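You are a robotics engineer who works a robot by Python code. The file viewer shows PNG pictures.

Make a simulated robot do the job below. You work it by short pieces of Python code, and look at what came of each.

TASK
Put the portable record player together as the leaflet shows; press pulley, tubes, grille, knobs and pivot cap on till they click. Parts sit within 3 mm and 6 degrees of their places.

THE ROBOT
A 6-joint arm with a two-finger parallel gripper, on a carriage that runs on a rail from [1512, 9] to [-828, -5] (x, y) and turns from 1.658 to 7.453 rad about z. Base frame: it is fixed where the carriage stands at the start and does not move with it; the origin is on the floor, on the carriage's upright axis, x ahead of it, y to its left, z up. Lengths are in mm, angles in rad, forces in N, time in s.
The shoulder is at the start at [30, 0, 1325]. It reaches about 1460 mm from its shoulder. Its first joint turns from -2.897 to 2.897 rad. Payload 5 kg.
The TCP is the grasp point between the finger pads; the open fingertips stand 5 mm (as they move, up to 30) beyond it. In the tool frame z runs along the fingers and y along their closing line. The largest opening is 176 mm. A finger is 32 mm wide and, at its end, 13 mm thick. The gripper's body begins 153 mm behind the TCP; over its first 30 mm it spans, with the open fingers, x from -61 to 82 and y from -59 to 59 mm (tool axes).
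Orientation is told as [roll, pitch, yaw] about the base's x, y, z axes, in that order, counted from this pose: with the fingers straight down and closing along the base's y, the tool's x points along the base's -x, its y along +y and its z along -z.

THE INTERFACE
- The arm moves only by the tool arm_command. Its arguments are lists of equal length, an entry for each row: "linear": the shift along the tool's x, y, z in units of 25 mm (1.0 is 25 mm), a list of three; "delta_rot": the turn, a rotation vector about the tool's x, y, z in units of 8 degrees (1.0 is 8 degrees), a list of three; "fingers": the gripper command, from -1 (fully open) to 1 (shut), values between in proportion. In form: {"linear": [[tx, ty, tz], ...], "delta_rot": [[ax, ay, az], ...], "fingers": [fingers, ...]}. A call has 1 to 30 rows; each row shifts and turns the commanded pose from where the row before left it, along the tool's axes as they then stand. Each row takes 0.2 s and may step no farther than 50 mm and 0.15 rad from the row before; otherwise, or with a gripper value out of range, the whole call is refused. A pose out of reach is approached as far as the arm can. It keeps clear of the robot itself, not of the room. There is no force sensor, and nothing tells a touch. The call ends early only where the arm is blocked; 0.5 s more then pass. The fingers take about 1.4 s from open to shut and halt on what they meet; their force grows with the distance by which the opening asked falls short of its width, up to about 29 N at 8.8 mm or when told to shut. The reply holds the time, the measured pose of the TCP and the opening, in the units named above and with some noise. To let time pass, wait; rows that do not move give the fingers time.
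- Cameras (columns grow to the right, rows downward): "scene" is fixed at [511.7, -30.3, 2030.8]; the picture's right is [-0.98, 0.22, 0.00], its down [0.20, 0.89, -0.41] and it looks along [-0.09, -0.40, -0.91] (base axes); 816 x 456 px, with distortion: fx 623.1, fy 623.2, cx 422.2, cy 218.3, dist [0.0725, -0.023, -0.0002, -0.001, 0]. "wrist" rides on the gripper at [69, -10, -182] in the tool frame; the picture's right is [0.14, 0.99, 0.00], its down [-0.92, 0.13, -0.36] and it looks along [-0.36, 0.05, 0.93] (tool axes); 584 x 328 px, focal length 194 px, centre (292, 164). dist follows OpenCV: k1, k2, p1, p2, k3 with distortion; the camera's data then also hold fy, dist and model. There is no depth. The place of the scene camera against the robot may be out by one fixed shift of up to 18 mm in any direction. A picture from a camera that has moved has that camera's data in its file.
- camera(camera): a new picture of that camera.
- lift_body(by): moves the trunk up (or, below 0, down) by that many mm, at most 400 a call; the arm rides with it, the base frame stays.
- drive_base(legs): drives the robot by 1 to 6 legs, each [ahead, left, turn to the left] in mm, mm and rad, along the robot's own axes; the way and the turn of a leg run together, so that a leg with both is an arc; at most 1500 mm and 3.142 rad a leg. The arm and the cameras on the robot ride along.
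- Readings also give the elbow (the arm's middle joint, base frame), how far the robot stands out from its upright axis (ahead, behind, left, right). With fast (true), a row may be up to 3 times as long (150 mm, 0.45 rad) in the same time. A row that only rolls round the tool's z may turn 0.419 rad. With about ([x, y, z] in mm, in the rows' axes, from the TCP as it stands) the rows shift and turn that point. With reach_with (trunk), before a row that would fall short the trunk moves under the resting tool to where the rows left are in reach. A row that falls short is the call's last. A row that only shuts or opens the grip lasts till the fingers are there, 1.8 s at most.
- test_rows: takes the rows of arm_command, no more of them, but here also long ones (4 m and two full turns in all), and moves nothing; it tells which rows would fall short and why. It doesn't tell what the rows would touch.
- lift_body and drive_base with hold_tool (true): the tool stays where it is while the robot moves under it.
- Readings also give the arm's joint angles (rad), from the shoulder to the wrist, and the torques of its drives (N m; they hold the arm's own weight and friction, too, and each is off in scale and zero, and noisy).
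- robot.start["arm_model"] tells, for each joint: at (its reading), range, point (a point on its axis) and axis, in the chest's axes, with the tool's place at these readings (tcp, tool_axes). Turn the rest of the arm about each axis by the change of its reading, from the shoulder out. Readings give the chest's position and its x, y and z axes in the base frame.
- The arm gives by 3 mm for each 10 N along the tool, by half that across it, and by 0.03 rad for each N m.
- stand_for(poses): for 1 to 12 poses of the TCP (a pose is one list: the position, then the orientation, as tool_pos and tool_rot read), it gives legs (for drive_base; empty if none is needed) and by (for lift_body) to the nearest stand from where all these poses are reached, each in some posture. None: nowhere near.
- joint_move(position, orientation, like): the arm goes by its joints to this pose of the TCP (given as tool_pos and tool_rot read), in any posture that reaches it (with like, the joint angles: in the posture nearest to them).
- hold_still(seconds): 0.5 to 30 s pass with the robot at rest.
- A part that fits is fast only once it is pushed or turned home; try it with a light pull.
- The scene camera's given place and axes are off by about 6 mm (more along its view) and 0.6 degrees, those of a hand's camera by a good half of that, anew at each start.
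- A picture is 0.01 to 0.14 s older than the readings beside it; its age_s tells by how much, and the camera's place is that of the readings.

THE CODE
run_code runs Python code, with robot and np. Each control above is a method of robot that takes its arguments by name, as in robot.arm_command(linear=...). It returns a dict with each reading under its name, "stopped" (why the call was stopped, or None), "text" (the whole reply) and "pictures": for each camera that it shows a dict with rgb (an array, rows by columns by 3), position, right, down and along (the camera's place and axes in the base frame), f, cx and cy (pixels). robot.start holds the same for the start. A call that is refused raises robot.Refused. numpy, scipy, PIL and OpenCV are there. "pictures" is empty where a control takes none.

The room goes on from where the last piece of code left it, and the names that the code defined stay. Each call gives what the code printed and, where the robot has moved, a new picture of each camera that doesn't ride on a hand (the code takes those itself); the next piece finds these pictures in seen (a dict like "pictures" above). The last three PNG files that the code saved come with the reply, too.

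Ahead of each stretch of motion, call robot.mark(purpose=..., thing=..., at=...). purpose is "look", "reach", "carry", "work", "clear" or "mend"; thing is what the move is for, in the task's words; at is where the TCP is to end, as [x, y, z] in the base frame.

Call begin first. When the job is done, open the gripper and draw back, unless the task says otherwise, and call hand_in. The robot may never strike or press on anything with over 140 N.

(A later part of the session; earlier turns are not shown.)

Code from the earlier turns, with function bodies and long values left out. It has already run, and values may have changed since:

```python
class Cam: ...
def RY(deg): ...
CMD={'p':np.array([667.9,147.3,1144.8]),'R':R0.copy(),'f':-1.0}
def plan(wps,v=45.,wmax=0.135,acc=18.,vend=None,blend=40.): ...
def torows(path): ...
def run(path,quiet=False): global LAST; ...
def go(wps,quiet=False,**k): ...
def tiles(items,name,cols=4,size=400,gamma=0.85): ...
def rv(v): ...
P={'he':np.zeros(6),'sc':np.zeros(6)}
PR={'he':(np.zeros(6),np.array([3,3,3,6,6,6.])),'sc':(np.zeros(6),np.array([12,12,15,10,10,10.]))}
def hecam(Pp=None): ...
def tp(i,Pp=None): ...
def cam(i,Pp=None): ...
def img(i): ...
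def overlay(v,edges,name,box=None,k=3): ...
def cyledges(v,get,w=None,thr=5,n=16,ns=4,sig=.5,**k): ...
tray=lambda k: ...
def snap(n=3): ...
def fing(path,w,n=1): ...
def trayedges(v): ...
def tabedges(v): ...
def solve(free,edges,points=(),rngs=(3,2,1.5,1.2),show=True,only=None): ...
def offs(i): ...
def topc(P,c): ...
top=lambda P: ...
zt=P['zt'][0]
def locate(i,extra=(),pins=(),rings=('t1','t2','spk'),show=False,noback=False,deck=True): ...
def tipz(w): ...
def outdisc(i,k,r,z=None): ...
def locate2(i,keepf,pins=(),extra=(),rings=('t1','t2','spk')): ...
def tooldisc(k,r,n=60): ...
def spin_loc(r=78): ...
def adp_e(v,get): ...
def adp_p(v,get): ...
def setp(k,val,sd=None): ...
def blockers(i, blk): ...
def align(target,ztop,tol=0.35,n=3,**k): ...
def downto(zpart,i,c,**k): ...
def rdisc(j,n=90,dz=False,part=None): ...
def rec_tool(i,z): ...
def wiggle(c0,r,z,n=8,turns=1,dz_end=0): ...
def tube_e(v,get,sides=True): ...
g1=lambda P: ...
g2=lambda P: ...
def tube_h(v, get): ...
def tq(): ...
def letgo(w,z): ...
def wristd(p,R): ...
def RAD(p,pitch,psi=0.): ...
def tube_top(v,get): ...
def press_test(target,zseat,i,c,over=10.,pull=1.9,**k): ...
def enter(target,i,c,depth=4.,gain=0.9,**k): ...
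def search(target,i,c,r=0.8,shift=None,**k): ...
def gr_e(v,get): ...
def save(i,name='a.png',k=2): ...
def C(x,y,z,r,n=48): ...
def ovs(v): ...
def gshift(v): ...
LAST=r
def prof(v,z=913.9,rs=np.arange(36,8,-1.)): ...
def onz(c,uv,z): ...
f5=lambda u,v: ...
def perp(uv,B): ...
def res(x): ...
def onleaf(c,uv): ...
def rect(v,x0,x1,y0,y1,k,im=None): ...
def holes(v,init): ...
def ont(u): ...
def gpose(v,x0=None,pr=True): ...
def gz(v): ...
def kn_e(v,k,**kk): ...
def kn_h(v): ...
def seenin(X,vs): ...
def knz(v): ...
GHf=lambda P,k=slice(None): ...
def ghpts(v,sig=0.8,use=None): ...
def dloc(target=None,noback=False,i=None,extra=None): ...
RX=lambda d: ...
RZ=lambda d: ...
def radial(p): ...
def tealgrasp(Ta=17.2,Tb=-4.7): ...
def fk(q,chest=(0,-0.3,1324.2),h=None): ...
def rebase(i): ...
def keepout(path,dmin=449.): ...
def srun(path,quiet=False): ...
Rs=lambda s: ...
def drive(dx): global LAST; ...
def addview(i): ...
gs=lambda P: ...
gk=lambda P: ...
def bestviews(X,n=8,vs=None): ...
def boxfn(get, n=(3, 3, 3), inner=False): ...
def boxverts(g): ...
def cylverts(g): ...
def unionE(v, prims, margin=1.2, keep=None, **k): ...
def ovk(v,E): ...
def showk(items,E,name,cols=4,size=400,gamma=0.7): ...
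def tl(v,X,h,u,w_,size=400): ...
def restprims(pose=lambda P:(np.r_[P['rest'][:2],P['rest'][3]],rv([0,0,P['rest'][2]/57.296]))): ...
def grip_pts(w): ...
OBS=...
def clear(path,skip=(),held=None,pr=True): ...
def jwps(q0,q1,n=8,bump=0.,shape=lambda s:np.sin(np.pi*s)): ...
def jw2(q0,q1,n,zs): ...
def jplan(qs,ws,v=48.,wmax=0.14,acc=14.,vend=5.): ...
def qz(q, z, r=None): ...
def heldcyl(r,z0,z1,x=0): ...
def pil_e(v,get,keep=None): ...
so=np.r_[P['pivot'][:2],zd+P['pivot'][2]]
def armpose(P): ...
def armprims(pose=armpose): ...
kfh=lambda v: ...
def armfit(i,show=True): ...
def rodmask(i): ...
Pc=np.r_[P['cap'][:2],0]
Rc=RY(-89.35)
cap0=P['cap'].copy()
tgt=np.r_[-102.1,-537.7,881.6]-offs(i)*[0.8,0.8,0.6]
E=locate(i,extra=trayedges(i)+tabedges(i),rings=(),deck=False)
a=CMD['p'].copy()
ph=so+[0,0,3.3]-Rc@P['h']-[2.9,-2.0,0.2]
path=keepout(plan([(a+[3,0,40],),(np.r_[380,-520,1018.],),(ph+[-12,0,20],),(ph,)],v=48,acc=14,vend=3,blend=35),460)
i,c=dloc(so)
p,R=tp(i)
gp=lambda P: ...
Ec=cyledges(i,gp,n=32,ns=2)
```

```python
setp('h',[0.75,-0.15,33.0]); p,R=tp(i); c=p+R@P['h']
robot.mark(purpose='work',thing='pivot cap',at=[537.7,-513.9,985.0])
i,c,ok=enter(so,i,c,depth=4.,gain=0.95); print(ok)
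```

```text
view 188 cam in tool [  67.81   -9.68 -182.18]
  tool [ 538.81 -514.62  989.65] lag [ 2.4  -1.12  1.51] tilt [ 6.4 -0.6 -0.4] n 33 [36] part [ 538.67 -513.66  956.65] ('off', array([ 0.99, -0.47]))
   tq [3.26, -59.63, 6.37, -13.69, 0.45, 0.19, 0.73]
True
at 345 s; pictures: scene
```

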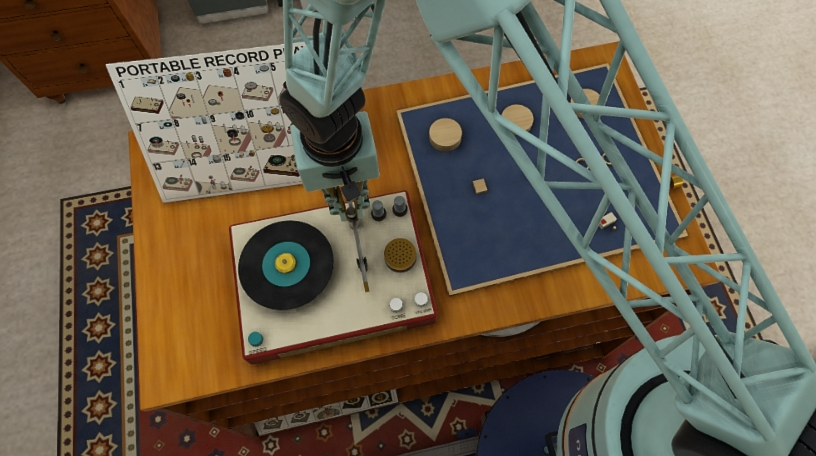

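```python
xy=CMD['p'][:2]+[-0.8,0.4]
go([(np.r_[xy,986.5],),(np.r_[xy,978.5],)],v=2.5,acc=3,vend=2,blend=0.5,quiet=True); i,c=dloc(so); tq(); print(LAST['width'])
tiles([(img(v),hecam(P).proj(np.array([0.7,0,27.])),16) for v in (187,188,i)],'b.png',cols=3,size=500)
```

```text
view 189 cam in tool [  68.24   -9.24 -182.3 ]
  tool [ 538.42 -514.44  985.52] lag [ 2.8  -1.34  7.02] tilt [ 3.   1.8 -1.1] n 32 [36] part [ 538.2  -513.6   952.52] ('off', array([ 0.52, -0.4 ]))
   tq [4.66, -49.3, 7.42, -9.59, 2.15, 0.3, -1.27]
17.4
at 347 s; pictures: scene, b.png
```

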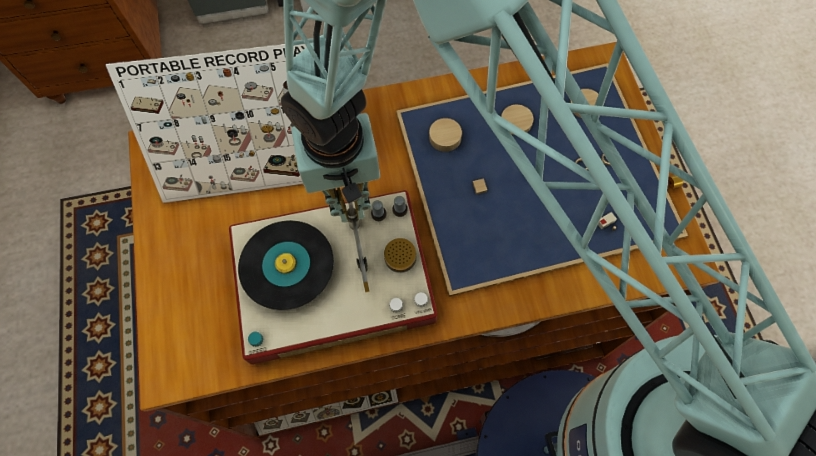

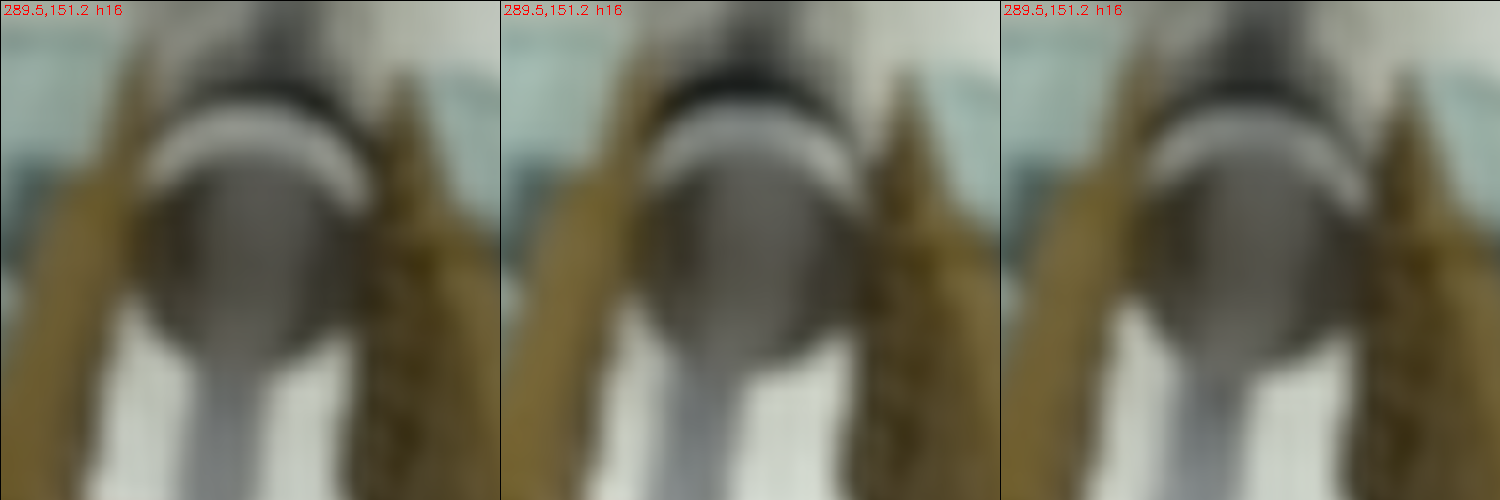

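```python
go([(np.r_[xy+[-0.3,0.3],975.8],)],v=2,acc=3,vend=1.5,quiet=True); i,c=dloc(so); tq(); print(LAST['width'],LAST['tool_pos'])
tiles([(img(v),hecam(P).proj(np.array([0.7,0,27.])),16) for v in (187,189,i)],'b.png',cols=3,size=500)
Xh=np.array([33,-435,855.])
items=[(img(v),cam(v).proj(Xh),30*s) for v,s in ((48,1.36),(96,1.25),(65,1.24),(31,1.04),(155,1.),(148,1.),(86,.96),(25,.96),(185,1.),(186,1.05),(169,.7),(160,.7))]
tiles(items,'a.png',cols=4,size=440,gamma=0.9)
```

```text
view 190 cam in tool [  67.52   -8.29 -182.73]
  tool [ 538.28 -514.13  982.84] lag [ 2.96 -1.33  7.04] tilt [ 2.7 -0.2  1.4] n 32 [36] part [ 538.13 -513.29  949.84] ('off', array([ 0.45, -0.1 ]))
   tq [1.94, -49.95, 6.97, -10.56, 0.97, -0.01, 0.34]
17.4 [536.8, -513.5, 982.9]
at 347 s; pictures: scene, b.png, a.png
```

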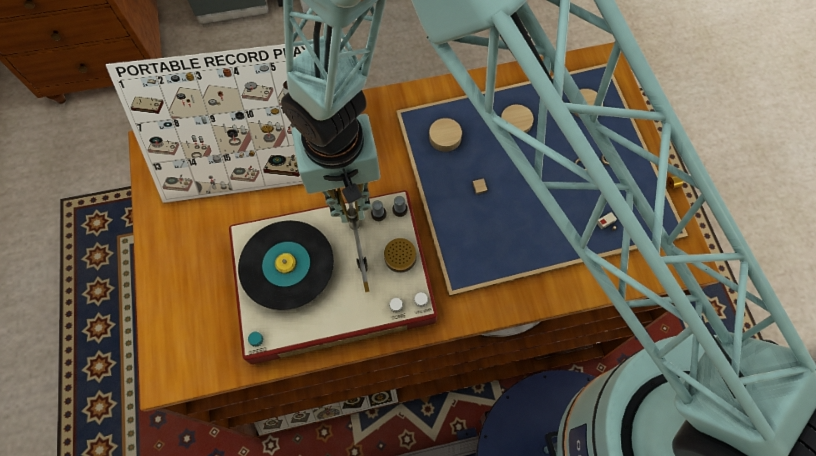

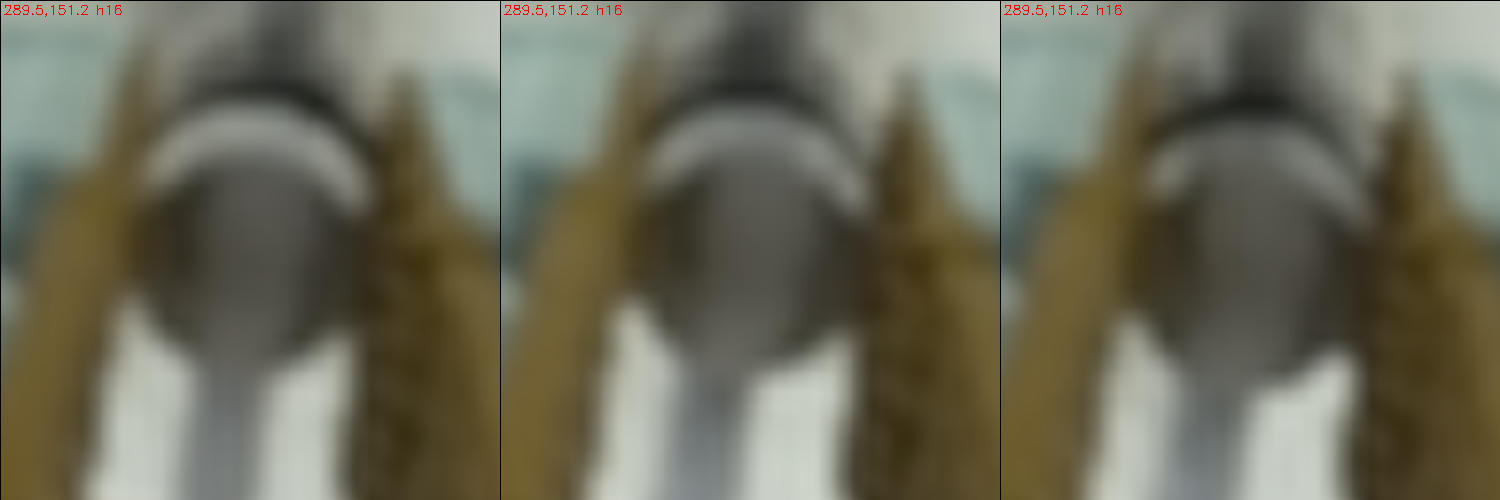

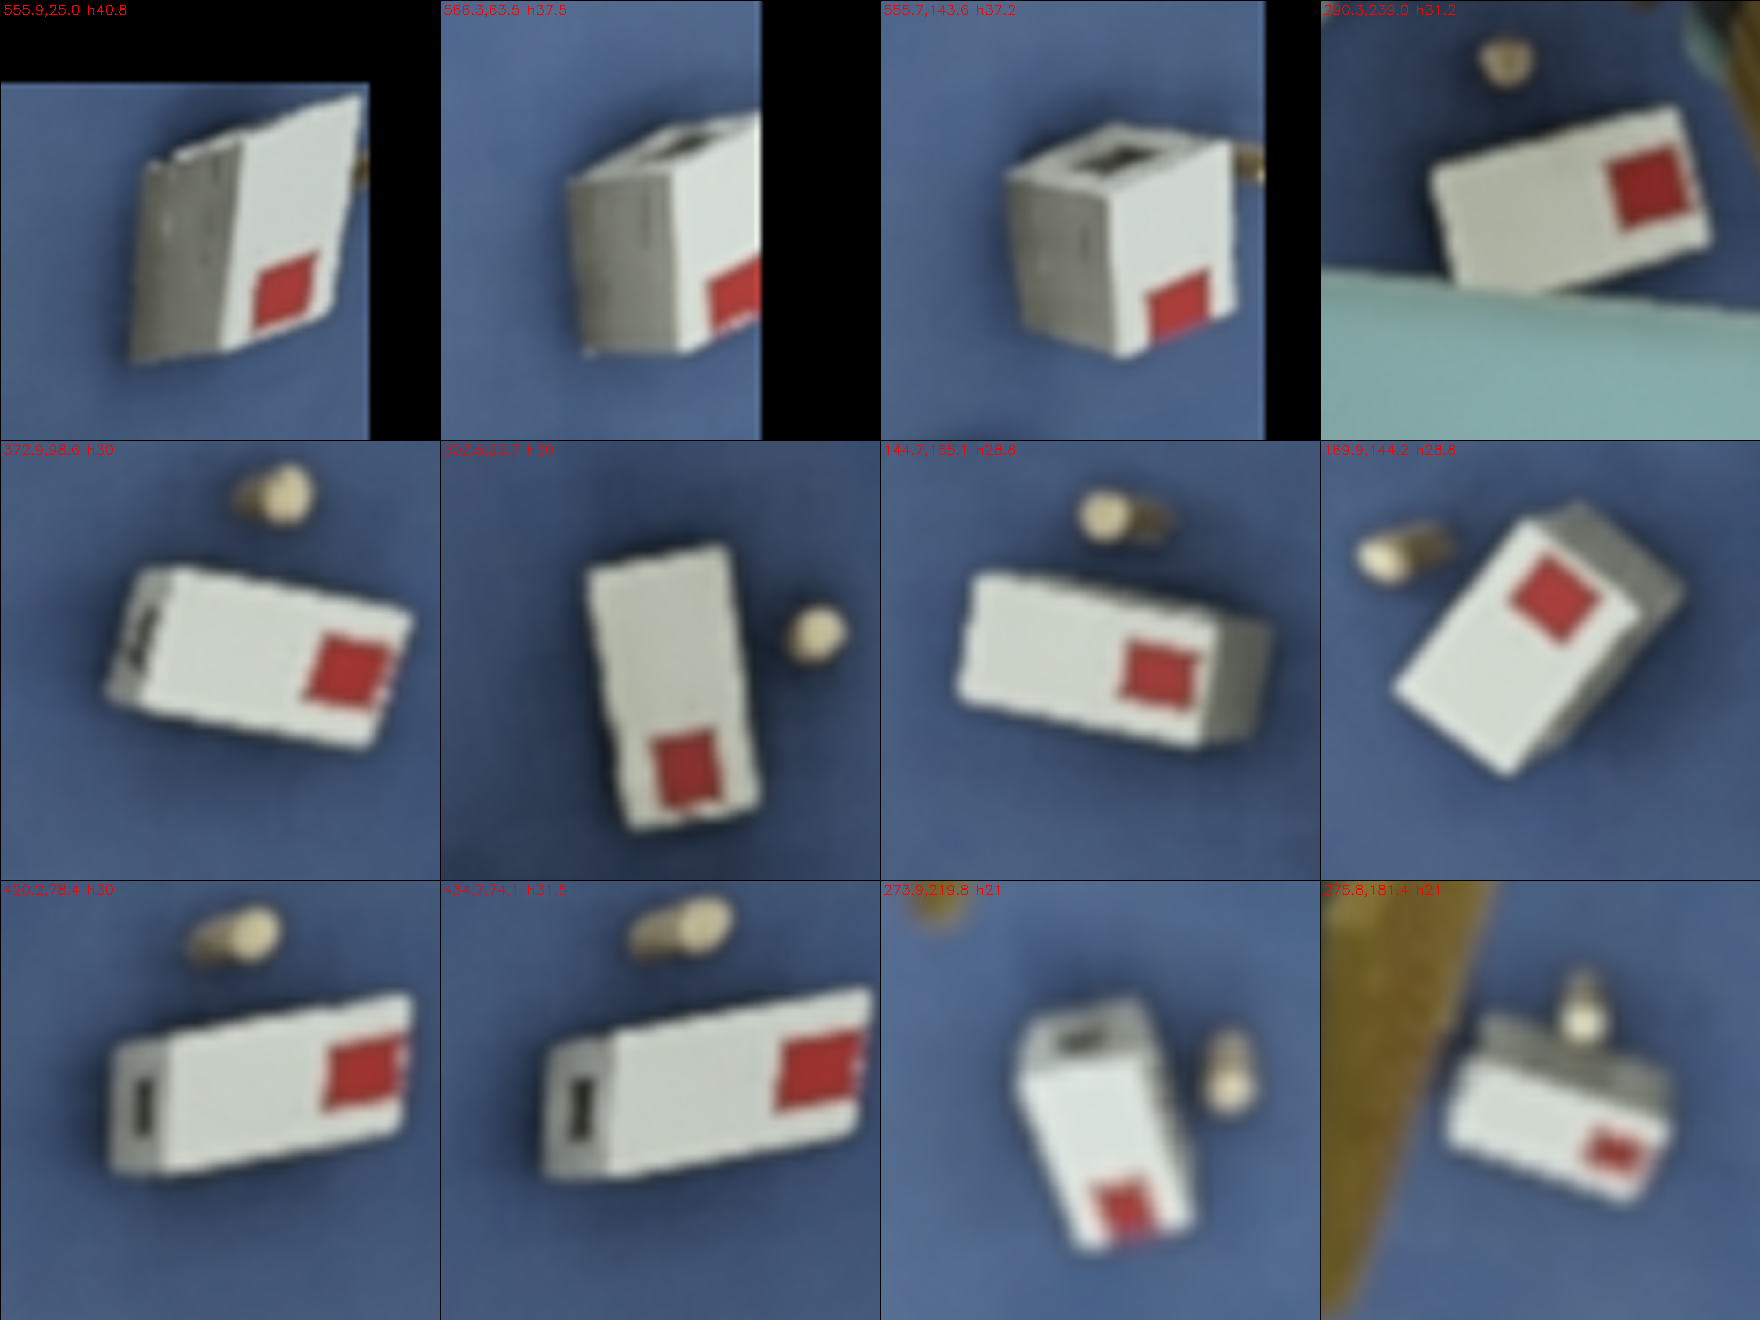

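```python
robot.mark(purpose='work',thing='pivot cap',at=[537.7,-513.2,991.0])
xy=CMD['p'][:2]+[-0.2,0.4]
letgo(27,982.3)
path=plan([(np.r_[xy,998.],None,27)],v=9,acc=6,vend=4); path=fing(path,0,1); run(path,quiet=True)
go([(np.r_[xy,988.],)],v=4,acc=4,vend=2.5,quiet=True); i,c=dloc(so); tq(); print(LAST['tool_pos'])
go([(np.r_[xy,979.],)],v=3.5,acc=4,vend=2,quiet=True); i,c=dloc(so); tq(); print(LAST['tool_pos'])
```

```text
view 191 cam in tool [  67.47  -10.05 -180.32]
  tool [ 538.59 -513.27  994.26] lag [ 3.48 -0.87  6.26] tilt [ 4.2 -0.4  0.2] n 36 [36] part [ 538.45 -512.38  961.26] ('off', array([0.77, 0.81]))
   tq [2.25, -49.29, 6.42, -11.76, 0.28, -0.24, 0.78]
[538.3, -512.9, 994.7]
view 192 cam in tool [  68.77   -9.26 -181.66]
  tool [ 538.78 -513.26  994.21] lag [ 3.67 -0.86 15.21] tilt [ 2.7  0.1 -0.8] n 36 [36] part [ 538.62 -512.42  961.22] ('off', array([0.94, 0.77]))
   tq [4.35, -33.44, 6.63, -7.19, 0.9, -0.71, 0.08]
[538.4, -512.9, 994.5]
at 352 s; pictures: scene
```

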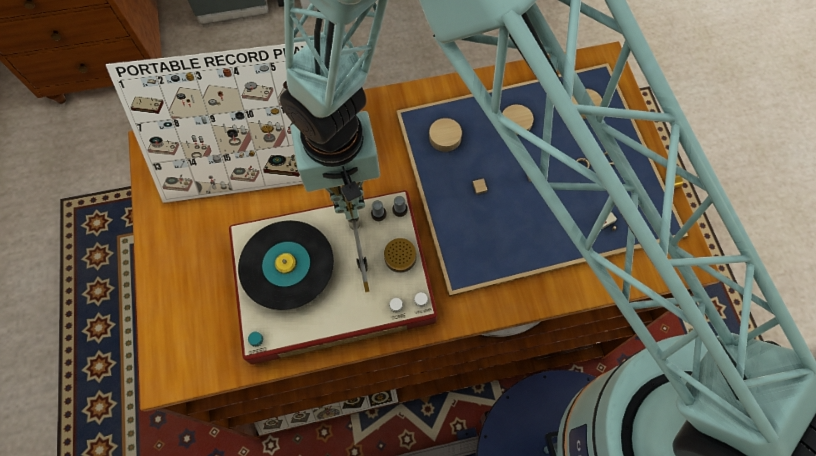

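```python
setp('hs',[33,-435,16.,zt],[4,4,8,0.3]); setp('hz',[17.5,9,12.],[3,2,3])
def hspose(P): return np.r_[P['hs'][:2],P['hs'][3]],rv([0,0,P['hs'][2]/57.296])
def hsbox(pose=hspose):
    def g_(P): O,A=pose(P); z=P['hz']; return O+A[:,2]*z[2]/2,A,np.array([z[0],z[1],z[2]/2])
    return g_
HV=(48,65,31,155,148,86,25,185,186,169,147,154)
Eh=[dict(v=v,fn=boxfn(hsbox(),(6,3,2)),w=(.5,.35,0),thr=5,sig=.5) for v in HV]+[dict(v=v,fn=boxfn(hsbox(),(6,3,2),inner=True),w=None,thr=5,sig=.6) for v in (48,65,86,25,185,186)]
solve(['hs','hz'],Eh,rngs=(4,3,2,1.5,1.2))
setp('peg',[26,-415,12,4],[4,4,4,1]); Eg=sum([cyledges(v,tray('peg'),w=(.7,.2,-.6),thr=4,n=16,ns=3) for v in (31,155,148,86,25,185,186,169)],[]); solve(['peg'],Eg,rngs=(3,2,1.5,1.2))
setp('hole',[0,6.5,4,2.6],[1,2,1.5,1.5])
def holefn_(pose=hspose):
    def fn(P,c):
        O,A=pose(P); y0,z0,a_,b_=P['hole']; C0=O-A[:,0]*P['hz'][0]+A[:,1]*y0+A[:,2]*z0; Xs=[];Ts=[];Os=[]
        for s in(-1,1):
            for t in(-.4,0,.4): Xs.append(C0+A[:,2]*s*b_+A[:,1]*t*a_);Ts.append(A[:,1]);Os.append(s*A[:,2])
            Xs.append(C0+A[:,1]*s*a_);Ts.append(A[:,2]);Os.append(s*A[:,1])
        return np.array(Xs),np.array(Ts),np.array(Os),np.ones(len(Xs),bool)
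    return fn
Eo=[dict(v=v,fn=holefn_(),w=(-.33,-.33,-.33),thr=5,sig=.5) for v in (65,64,63,62,185,186,169)]; solve(['hole'],Eo,rngs=(2,1.5,1.2))
O,A=hspose(P); print('peg in box frame',A.T@(np.r_[P['peg'][:2],zt]-O))
showk([(v,Xh,30*s) for v,s in ((48,1.36),(65,1.24),(31,1.04),(155,1.),(148,1.),(86,.96),(25,.96),(185,1.),(186,1.05),(169,.7))],Eh+Eg+Eo,'a.png',cols=4,size=440,gamma=0.9)
```

```text
n 286 med|r| 0.34
  hs [  36.59 -432.75   18.1   849.53] +- [0.06 0.05 0.2  0.13]
  hz [17.38  9.37 14.25] +- [0.07 0.04 0.15]
n 160 med|r| 0.4
  peg [  26.54 -413.68   11.45    2.93] +- [0.07 0.06 0.21 0.06]
n 56 med|r| 0.38
  hole [-0.49  8.52  4.2   2.54] +- [0.19 0.13 0.19 0.13]
peg in box frame [-3.63 21.24 -0.57]
at 352 s; pictures: a.png
```

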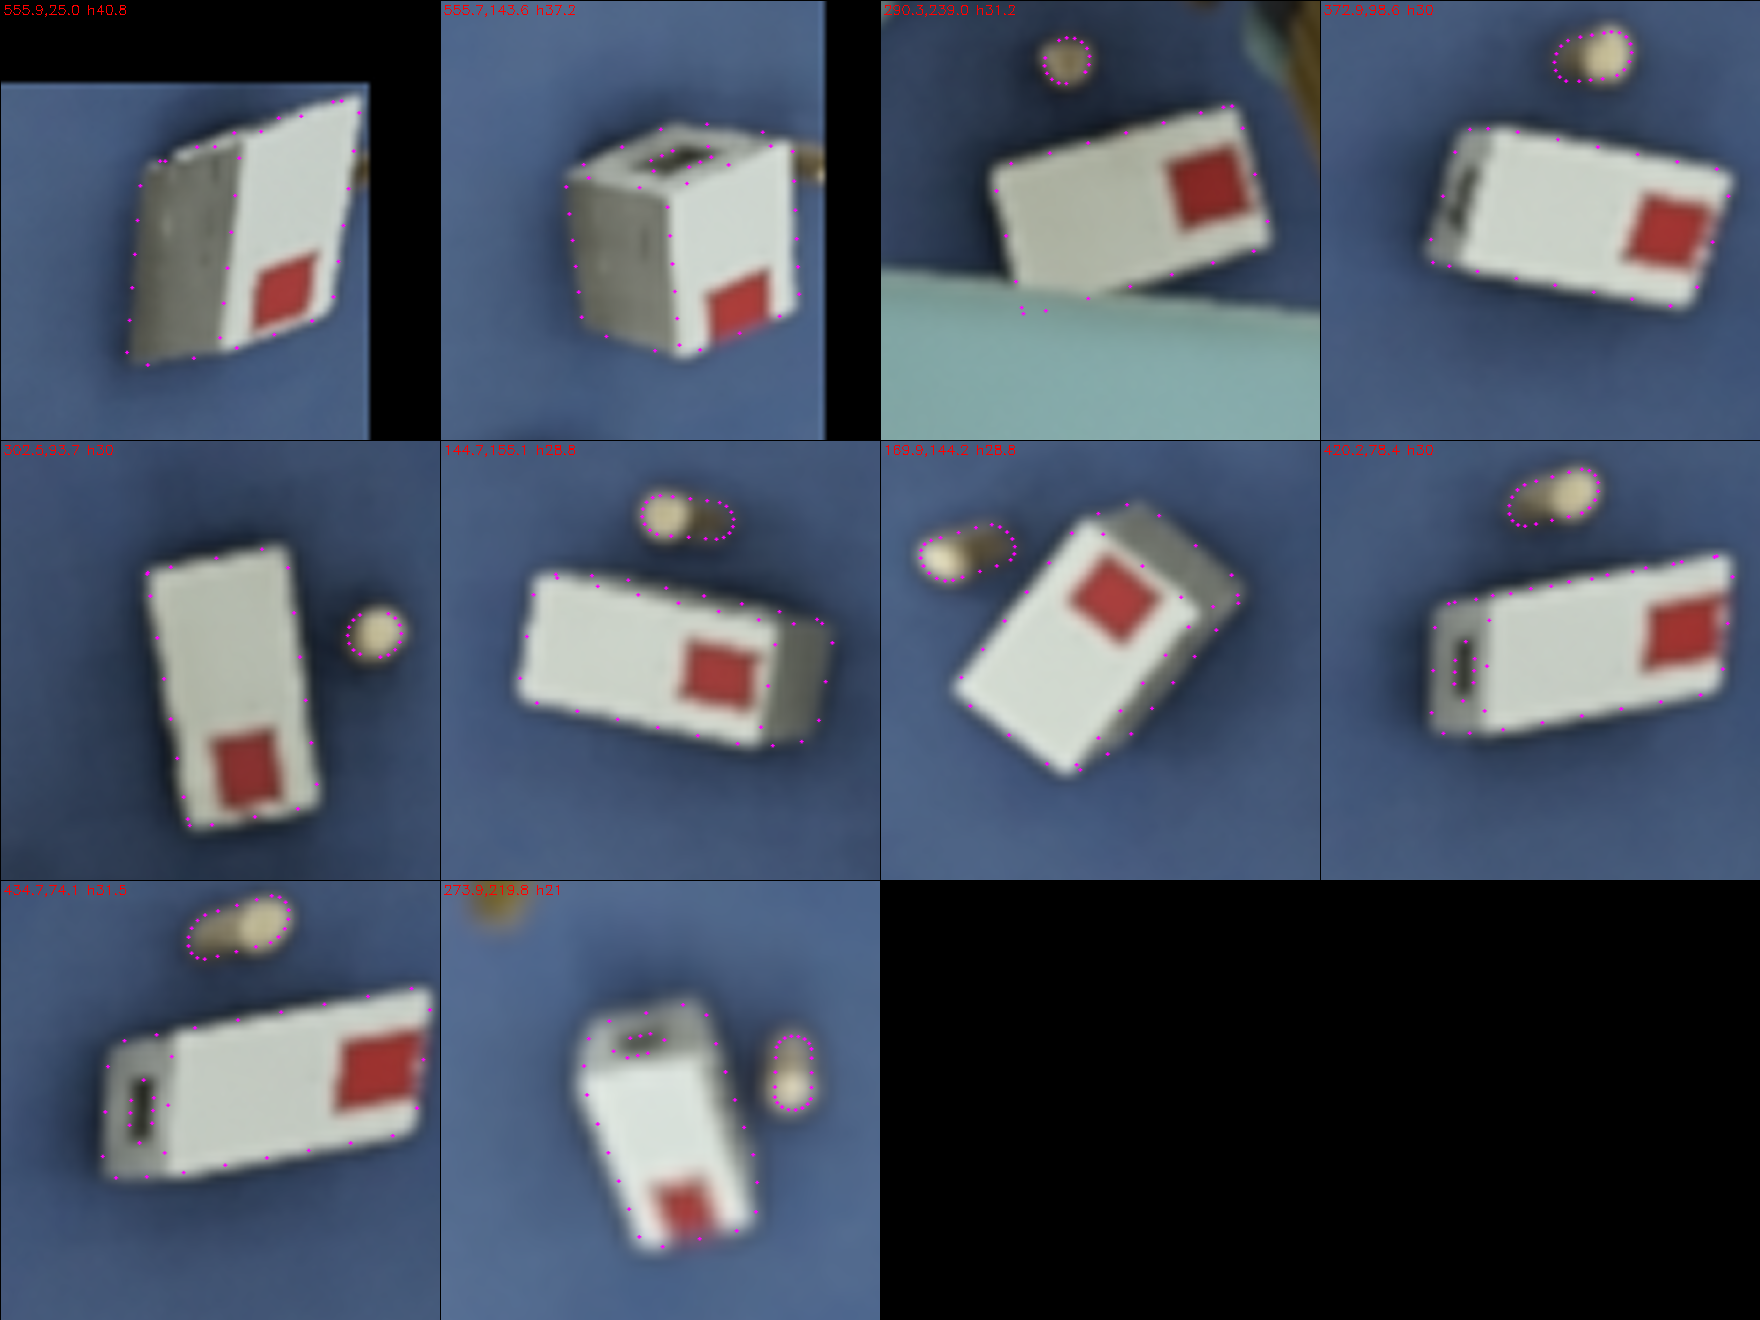

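```python
OBS['cap']=(537.7,-513.2,9,967); OBS.pop('pivot'); OBS['peg']=(26.5,-413.7,3.2,861); OBS['head']=(36.6,-432.7,9,864)
O,A=hspose(P); Gx=17.6; Pg=O+A[:,0]*Gx; Pg[2]=0; Rh=RY(P['hs'][2])
robot.mark(purpose='reach',thing='headshell',at=[float(Pg[0]),float(Pg[1]),881.5])
a=CMD['p'].copy()
path=keepout(plan([(np.r_[a[:2],1014.],Rc,0),(np.r_[400,-500,1016.],RY(-62),14),(Pg+[45,-16,945],RY(12),32),(Pg+[-1.5,-1,915],Rh,32),(Pg+[-1.5,0,902],Rh,32)],v=48,acc=14,vend=5,blend=20),446)
clear(path); srun(path)
i=snap(); E=locate(i,extra=trayedges(i)+tabedges(i),rings=(),deck=False); print(P['v%d'%i])
hs0=P['hs'].copy(); setp('hs',hs0,[2,2,2,0.05]); Eh=[dict(v=i,fn=boxfn(hsbox(),(10,5,2)),w=(.5,.35,0),thr=5,sig=.5,nomask=True)]; solve(['hs'],Eh,rngs=(2.5,1.5,1.2))
Eg=cyledges(i,tray('peg'),n=16,ns=3)
overlay(i,E,'a.png',k=3); showk([(i,Pg+[-10,0,858],36)],Eh+Eg+[dict(v=i,fn=holefn_())],'b.png',cols=1,size=700,gamma=0.9)
```

```text
rows 19 clear [('cap', (-6.3, 0)), ('hub', (7.9, 0)), ('head', (10.4, 18)), ('rod2', (11.4, 0)), ('rod3', (11.4, 0)), ('rod4', (11.4, 0))] wrist 447
t 355.9 pos [54.8, -427.9, 902.5] err [ 3.  -0.6  0.5] rerr mrad [ 4. -3.  1.] w 32.1 tq [2.91, -52.29, 6.11, 0.91, 0.07, 0.07, 0.67]
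view 193 cam in tool [  67.78   -9.71 -181.8 ]
tool [  54.64 -427.08  902.35] -cmd [2.82 0.2  0.35] tilt mrad [ 2.5 -1.9  1.5] n 46
[-0.15  0.86 -0.03  0.08  0.78  1.02]
n 34 med|r| 0.39
  hs [  36.96 -432.57   18.2   849.53] +- [0.2  0.15 0.63 0.05]
at 356 s; pictures: scene, a.png, b.png
```

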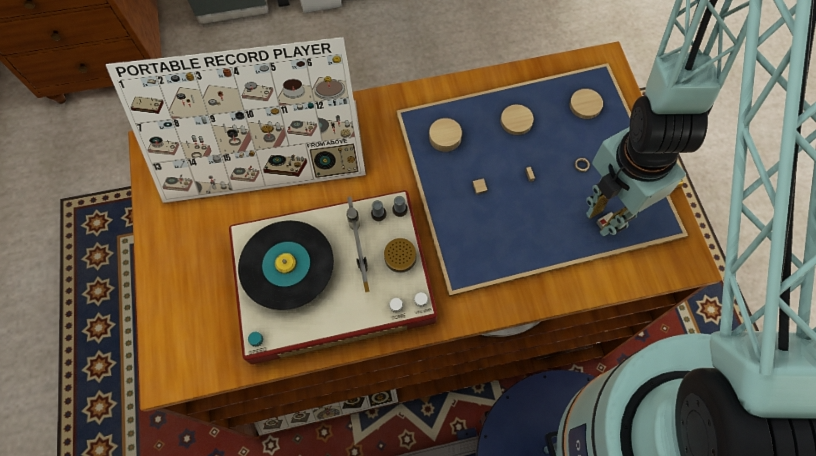

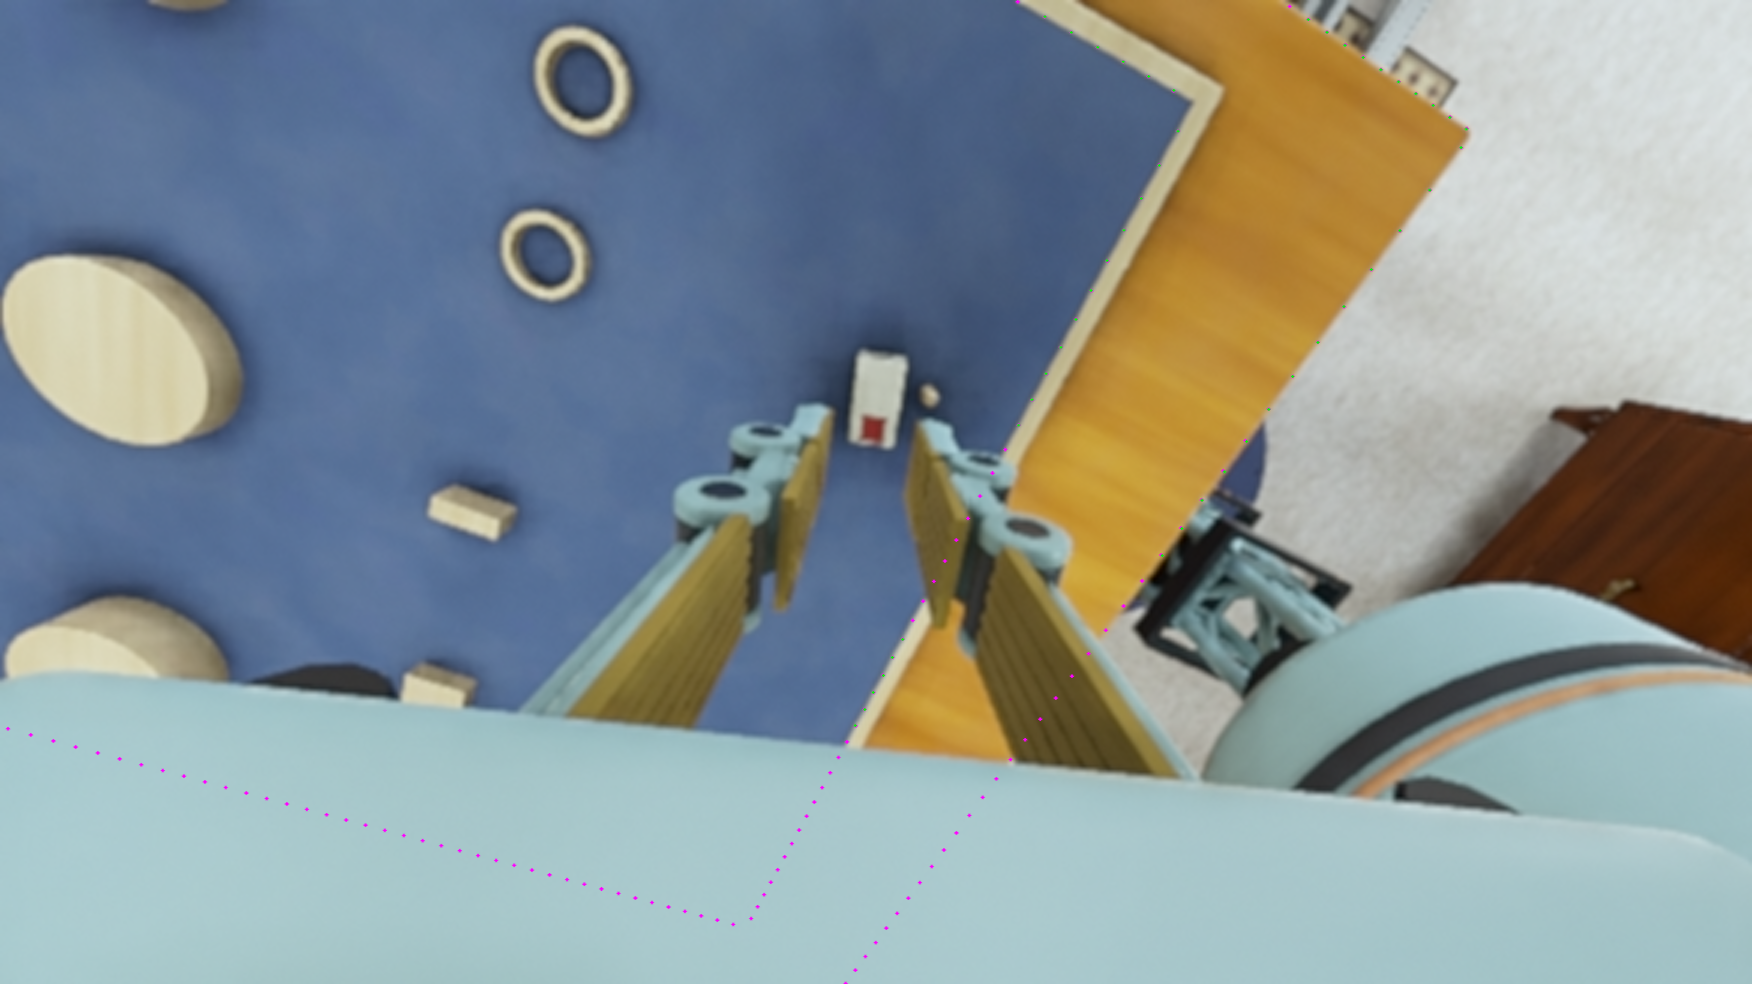

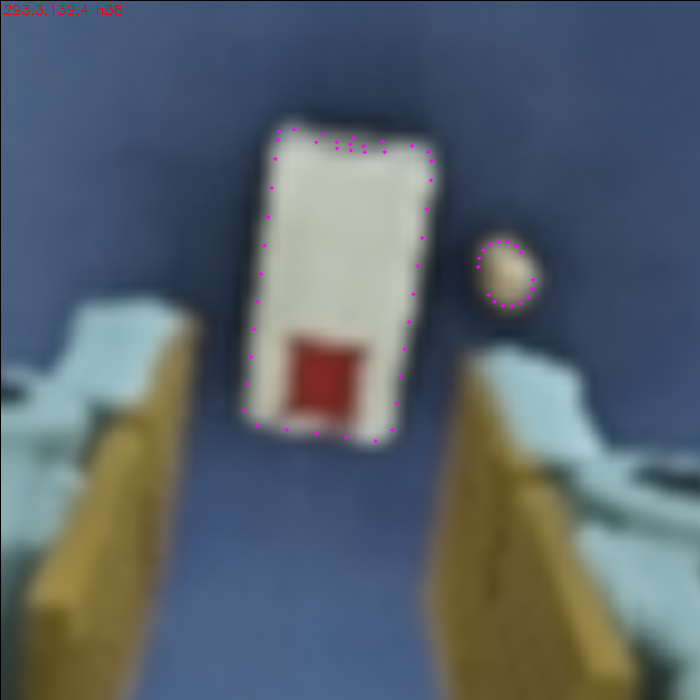

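```python
import inspect
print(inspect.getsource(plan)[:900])
save(193,'a.png',2)
lag=offs(193); print(lag, tp(193))
tgt=np.r_[Pg[:2],881.5]-lag
path=plan([(tgt,)],v=8,acc=4); clear(path,skip=('head',))
print(tgt,[np.round(p[0],1) for p in path])
print(robot.test_rows(**torows(path))['text'])
```

```text
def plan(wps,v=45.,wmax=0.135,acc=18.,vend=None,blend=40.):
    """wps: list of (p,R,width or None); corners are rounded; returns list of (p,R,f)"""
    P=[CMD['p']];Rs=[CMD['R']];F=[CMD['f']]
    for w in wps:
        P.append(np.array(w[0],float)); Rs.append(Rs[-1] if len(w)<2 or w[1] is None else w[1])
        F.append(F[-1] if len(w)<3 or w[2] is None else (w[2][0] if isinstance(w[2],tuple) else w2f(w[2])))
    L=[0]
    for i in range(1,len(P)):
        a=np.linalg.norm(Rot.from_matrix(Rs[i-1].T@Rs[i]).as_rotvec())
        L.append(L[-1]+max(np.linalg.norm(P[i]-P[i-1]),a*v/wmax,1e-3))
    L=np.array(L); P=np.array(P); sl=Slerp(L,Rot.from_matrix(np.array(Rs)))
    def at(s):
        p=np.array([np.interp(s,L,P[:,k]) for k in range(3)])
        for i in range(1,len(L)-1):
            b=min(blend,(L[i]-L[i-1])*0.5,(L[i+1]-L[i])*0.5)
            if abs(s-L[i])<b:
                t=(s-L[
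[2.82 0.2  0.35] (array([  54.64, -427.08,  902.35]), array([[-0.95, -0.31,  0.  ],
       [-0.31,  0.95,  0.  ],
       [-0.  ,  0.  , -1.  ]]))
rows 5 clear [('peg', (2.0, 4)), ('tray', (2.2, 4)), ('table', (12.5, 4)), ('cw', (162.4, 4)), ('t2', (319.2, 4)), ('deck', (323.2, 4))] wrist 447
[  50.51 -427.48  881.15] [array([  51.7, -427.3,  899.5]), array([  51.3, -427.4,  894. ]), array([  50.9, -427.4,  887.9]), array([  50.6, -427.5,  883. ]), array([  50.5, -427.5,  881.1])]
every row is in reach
at 356 s; pictures: scene, a.png
```

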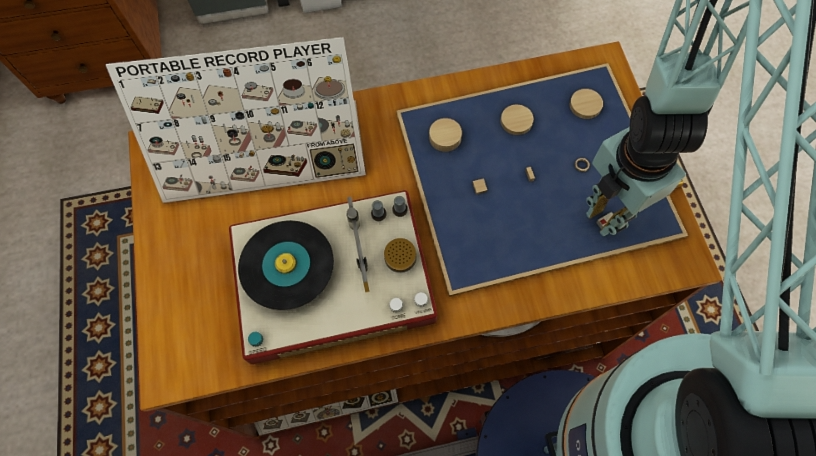

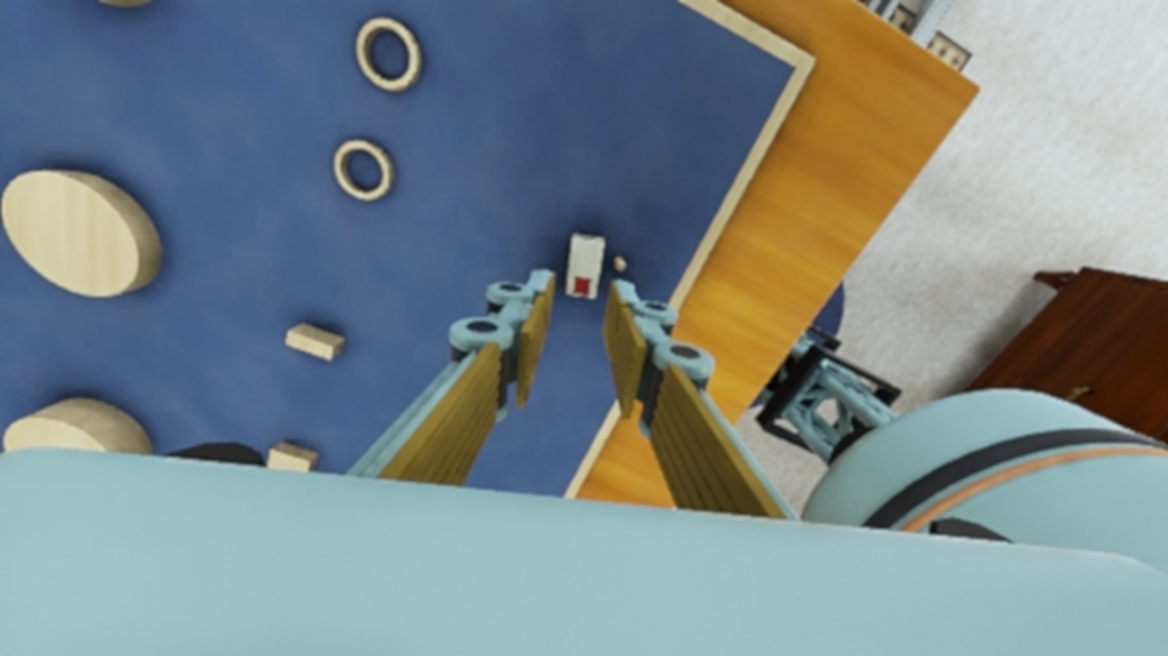

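```python
robot.mark(purpose='reach',thing='headshell',at=[float(x) for x in np.r_[Pg[:2],881.5]])
srun(path)
i=snap(); E=locate(i,extra=trayedges(i)+tabedges(i),rings=(),deck=False)
Eh=[dict(v=i,fn=boxfn(hsbox(),(4,3,2)))]
showk([(i,P['hs'][[0,1,3]]+np.array([0,0,8]),40)],Eh,'a.png',1,700)
O,A=hspose(P); p,R=tp(i); print('tcp in box frame',A.T@(p-O))
```

```text
t 357.3 pos [52.4, -428.2, 882.0] err [ 1.9 -0.7  0.9] rerr mrad [ 2.  3. -1.] w 32.1 tq [2.97, -53.99, 6.96, 1.47, 0.48, 0.2, 0.63]
view 194 cam in tool [  67.77  -10.73 -181.2 ]
tool [  52.88 -427.88  881.69] -cmd [ 2.38 -0.4   0.54] tilt mrad [3.  1.1 0.1] n 40
tcp in box frame [16.59 -0.52 32.16]
at 357 s; pictures: scene, a.png
```

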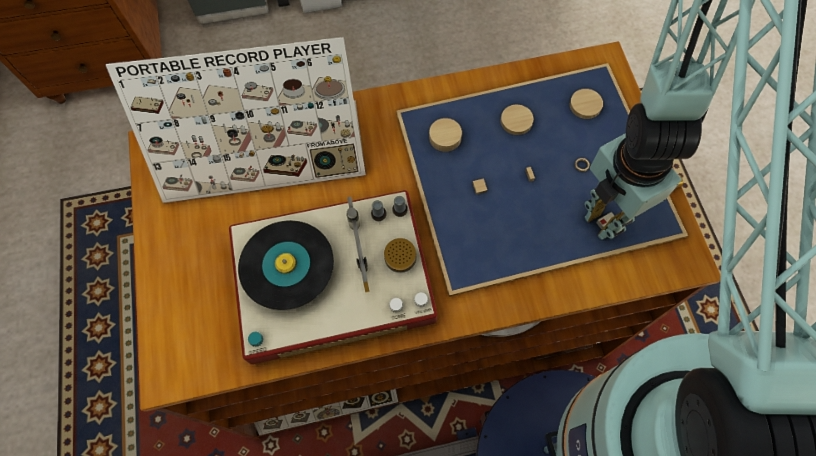

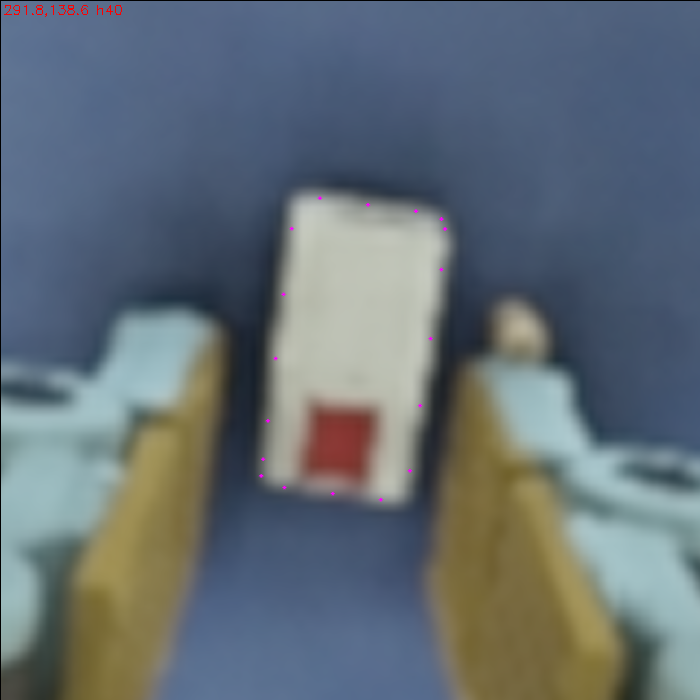

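```python
run(fing([(CMD['p'].copy(),CMD['R'],CMD['f'])],0,2)[1:])
i=snap(); E=locate(i,extra=trayedges(i)+tabedges(i),rings=(),deck=False); iG=i
Eh=[dict(v=i,fn=boxfn(hsbox(),(4,3,2)))]
showk([(194,P['hs'][[0,1,3]]+np.array([0,0,8]),30),(i,P['hs'][[0,1,3]]+np.array([0,0,8]),30)],Eh,'a.png',2,600)
O,A=hspose(P); p,R=tp(i); print('tcp in box frame',A.T@(p-O))
```

```text
t 358.2 pos [52.3, -427.9, 882.3] err [ 1.8 -0.4  1.2] rerr mrad [ 2.  3. -1.] w 18.4 tq [3.64, -54.23, 6.59, 2.04, 0.38, 0.07, 0.59]
view 195 cam in tool [  67.8   -10.82 -181.2 ]
tool [  52.86 -427.73  881.98] -cmd [ 2.35 -0.25  0.83] tilt mrad [ 3.2  1.2 -0.2] n 39
tcp in box frame [16.61 -0.36 32.45]
at 358 s; pictures: scene, a.png
```

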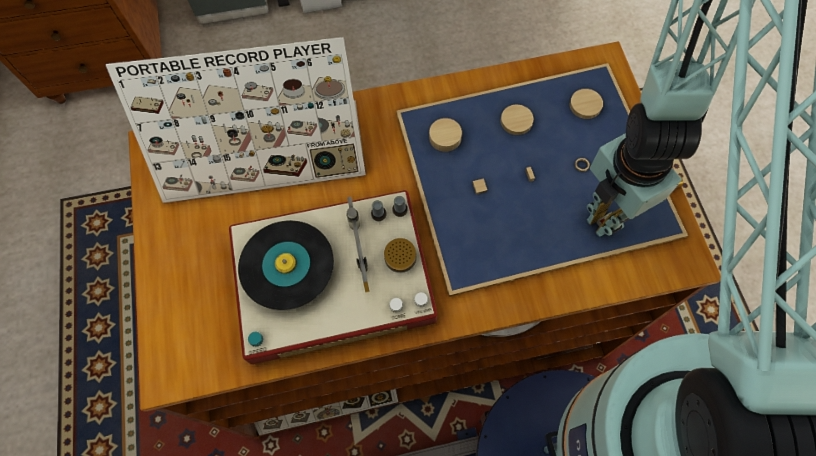

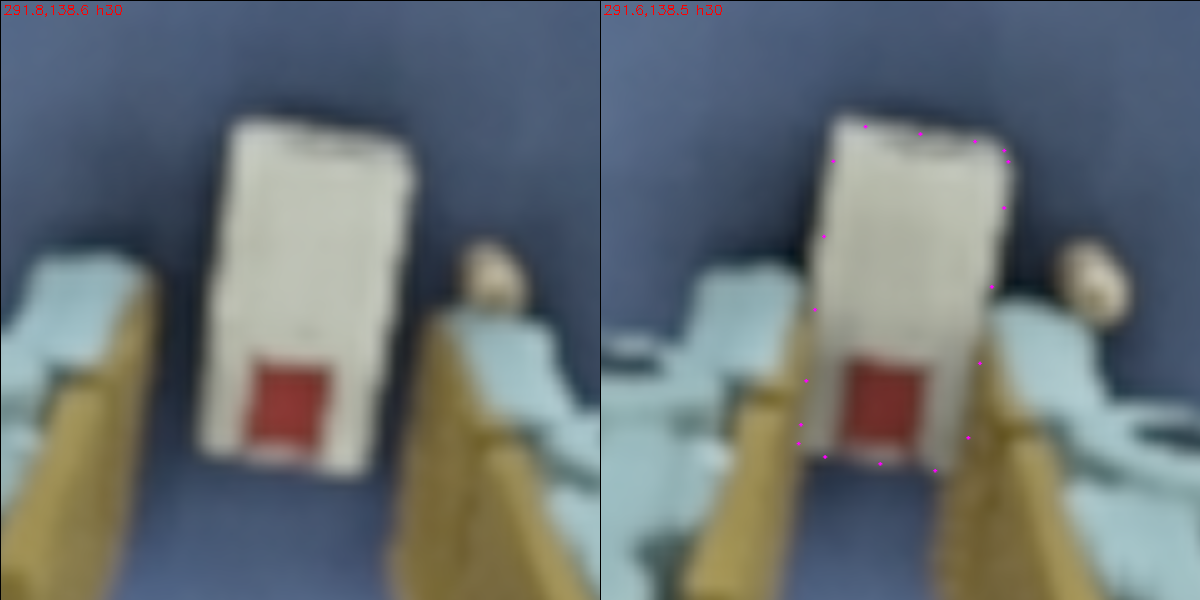

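```python
hs0=P['hs'].copy(); print(PR.get('hs'))
PR['hs']=(hs0.copy(),np.array([1,1,2,0.01]))
E1=[dict(v=195,fn=boxfn(hsbox(),(8,4,2)),keep=lambda uv,X:(X-hspose(P)[0])@hspose(P)[1][:,0]<0)]
solve(['hs'],E1,rngs=(2,1.5))
hs1=P['hs'].copy()
P['hs']=hs0.copy()
E0=[dict(v=194,fn=boxfn(hsbox(),(8,4,2)),keep=lambda uv,X:(X-hspose(P)[0])@hspose(P)[1][:,0]<0)]
solve(['hs'],E0,rngs=(2,1.5)); hs2=P['hs'].copy()
P['hs']=hs0.copy()
E0=[dict(v=194,fn=boxfn(hsbox(),(8,4,2)))]
solve(['hs'],E0,rngs=(2,1.5)); hs3=P['hs'].copy()
for nm,h,ii in (('195 front',hs1,195),('194 front',hs2,194),('194 all',hs3,194),('old',hs0,195)):
    P['hs']=h; O,A=hspose(P); p,R=tp(ii); S=O-A[:,0]*P['hz'][0]+A[:,2]*8.52
    print(nm,'O',R.T@(O-p),'slot',R.T@(S-p),'axis',np.round(R.T@A[:,0]*1000))
P['hs']=hs0.copy()
```

```text
(array([  36.59, -432.75,   18.1 ,  849.53]), array([2.  , 2.  , 2.  , 0.05]))
n 14 med|r| 0.39
  hs [  36.7  -432.95   18.07  849.53] +- [0.27 0.35 1.38 0.01]
n 14 med|r| 0.46
  hs [  36.69 -432.65   18.43  849.53] +- [0.27 0.29 1.36 0.01]
n 27 med|r| 0.42
  hs [  36.85 -432.58   18.44  849.53] +- [0.2  0.15 0.63 0.01]
195 front O [16.98 -0.06 32.45] slot [34.36 -0.02 23.93] axis [-1000.    -0.    -0.]
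194 front O [16.87  0.4  32.16] slot [34.25  0.33 23.64] axis [-1000.     6.    -0.]
194 all O [16.69  0.41 32.16] slot [34.07  0.34 23.64] axis [-1000.     6.    -0.]
old O [16.61  0.22 32.45] slot [33.99  0.22 23.93] axis [-1000.     2.    -0.]
at 358 s; pictures: none, as the robot has not moved
```

```python
P['h']=np.r_[34.1,0.0,23.8,P['h'][3:]] if len(P['h'])>3 else np.array([34.1,0.0,23.8])
HSH=np.array([[x,y,z] for x in(-0.5,17,34.5) for y in(-9.3,9.3) for z in(18,32.5)])
for pos,yw in (((340,-405,965),65),((350,-395,965),70),((360,-390,965),75),((370,-385,968),75)):
    Rr=RY(yw); h=hecam(P); c=Cam(np.array(pos)+Rr@h.pos,Rr@h.R,h.f,h.cx,h.cy)
    print(pos,yw,round(wristd(np.array(pos,float),Rr)),[np.round(c.proj(np.array(X,float)),0) for X in ((537.5,-362,944),(537.5,-362,945),(537.5,-513,944),(464,-427,927))], c.proj(np.array((537.5,-362,945.)))-c.proj(np.array((537.5,-362,944.))))
path=keepout(plan([(CMD['p']+[0,-2,30],),((110,-455,945),RY(28)),((260,-440,965),RY(55)),((360,-390,965),RY(75))],v=45),446)
clear(path,skip=('head',),held=HSH); print(robot.test_rows(**torows(path))['text'])
```

```text
(340, -405, 965) 65 450 [array([156., 226.]), array([155., 226.]), array([ 78., 113.]), array([189., 161.])] [-0.49  0.5 ]
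(350, -395, 965) 70 446 [array([150., 208.]), array([150., 208.]), array([78., 81.]), array([191., 143.])] [-0.53  0.46]
(360, -390, 965) 75 446 [array([148., 192.]), array([148., 193.]), array([86., 53.]), array([197., 130.])] [-0.56  0.41]
(370, -385, 968) 75 446 [array([156., 187.]), array([156., 187.]), array([97., 46.]), array([205., 124.])] [-0.52  0.39]
rows 11 clear [('peg', (6.6, 0)), ('tray', (13.2, 0)), ('table', (23.5, 0)), ('deck', (56.3, 10)), ('grille', (67.8, 10)), ('vol', (70.0, 10))] wrist 446
every row is in reach
at 358 s; pictures: scene
```

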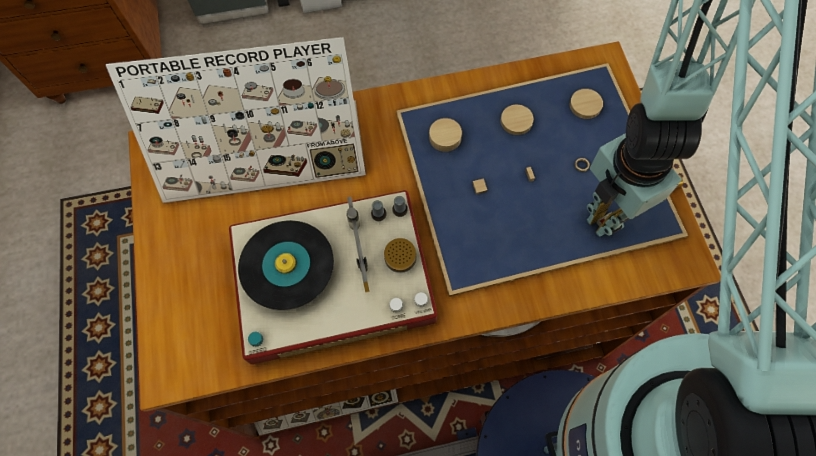

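```python
robot.mark(purpose='carry',thing='headshell',at=[537.5,-343.0,968.0])
srun(path)
i,c=dloc(); iS=i
save(i,'a.png',2)
EA=unionE(i,armprims())
showk([(i,(537.5,-370,944.3),22),(i,(537.5,-513,944.3),30)],EA,'b.png',2,600)
```

```text
t 360.9 pos [363.3, -390.2, 967.8] err [ 3.3 -0.2  2.8] rerr mrad [2. 1. 0.] w 18.4 tq [3.48, -48.45, 6.68, -3.39, 1.36, -0.14, 0.05]
view 196 cam in tool [  70.32  -11.33 -180.56]
  tool [ 363.75 -391.2   965.59] lag [ 3.75 -1.2   0.59] tilt [ 3.3  2.9 -1.7] n 31 [36] part [ 354.8  -424.05  941.71]
at 361 s; pictures: scene, a.png, b.png
```

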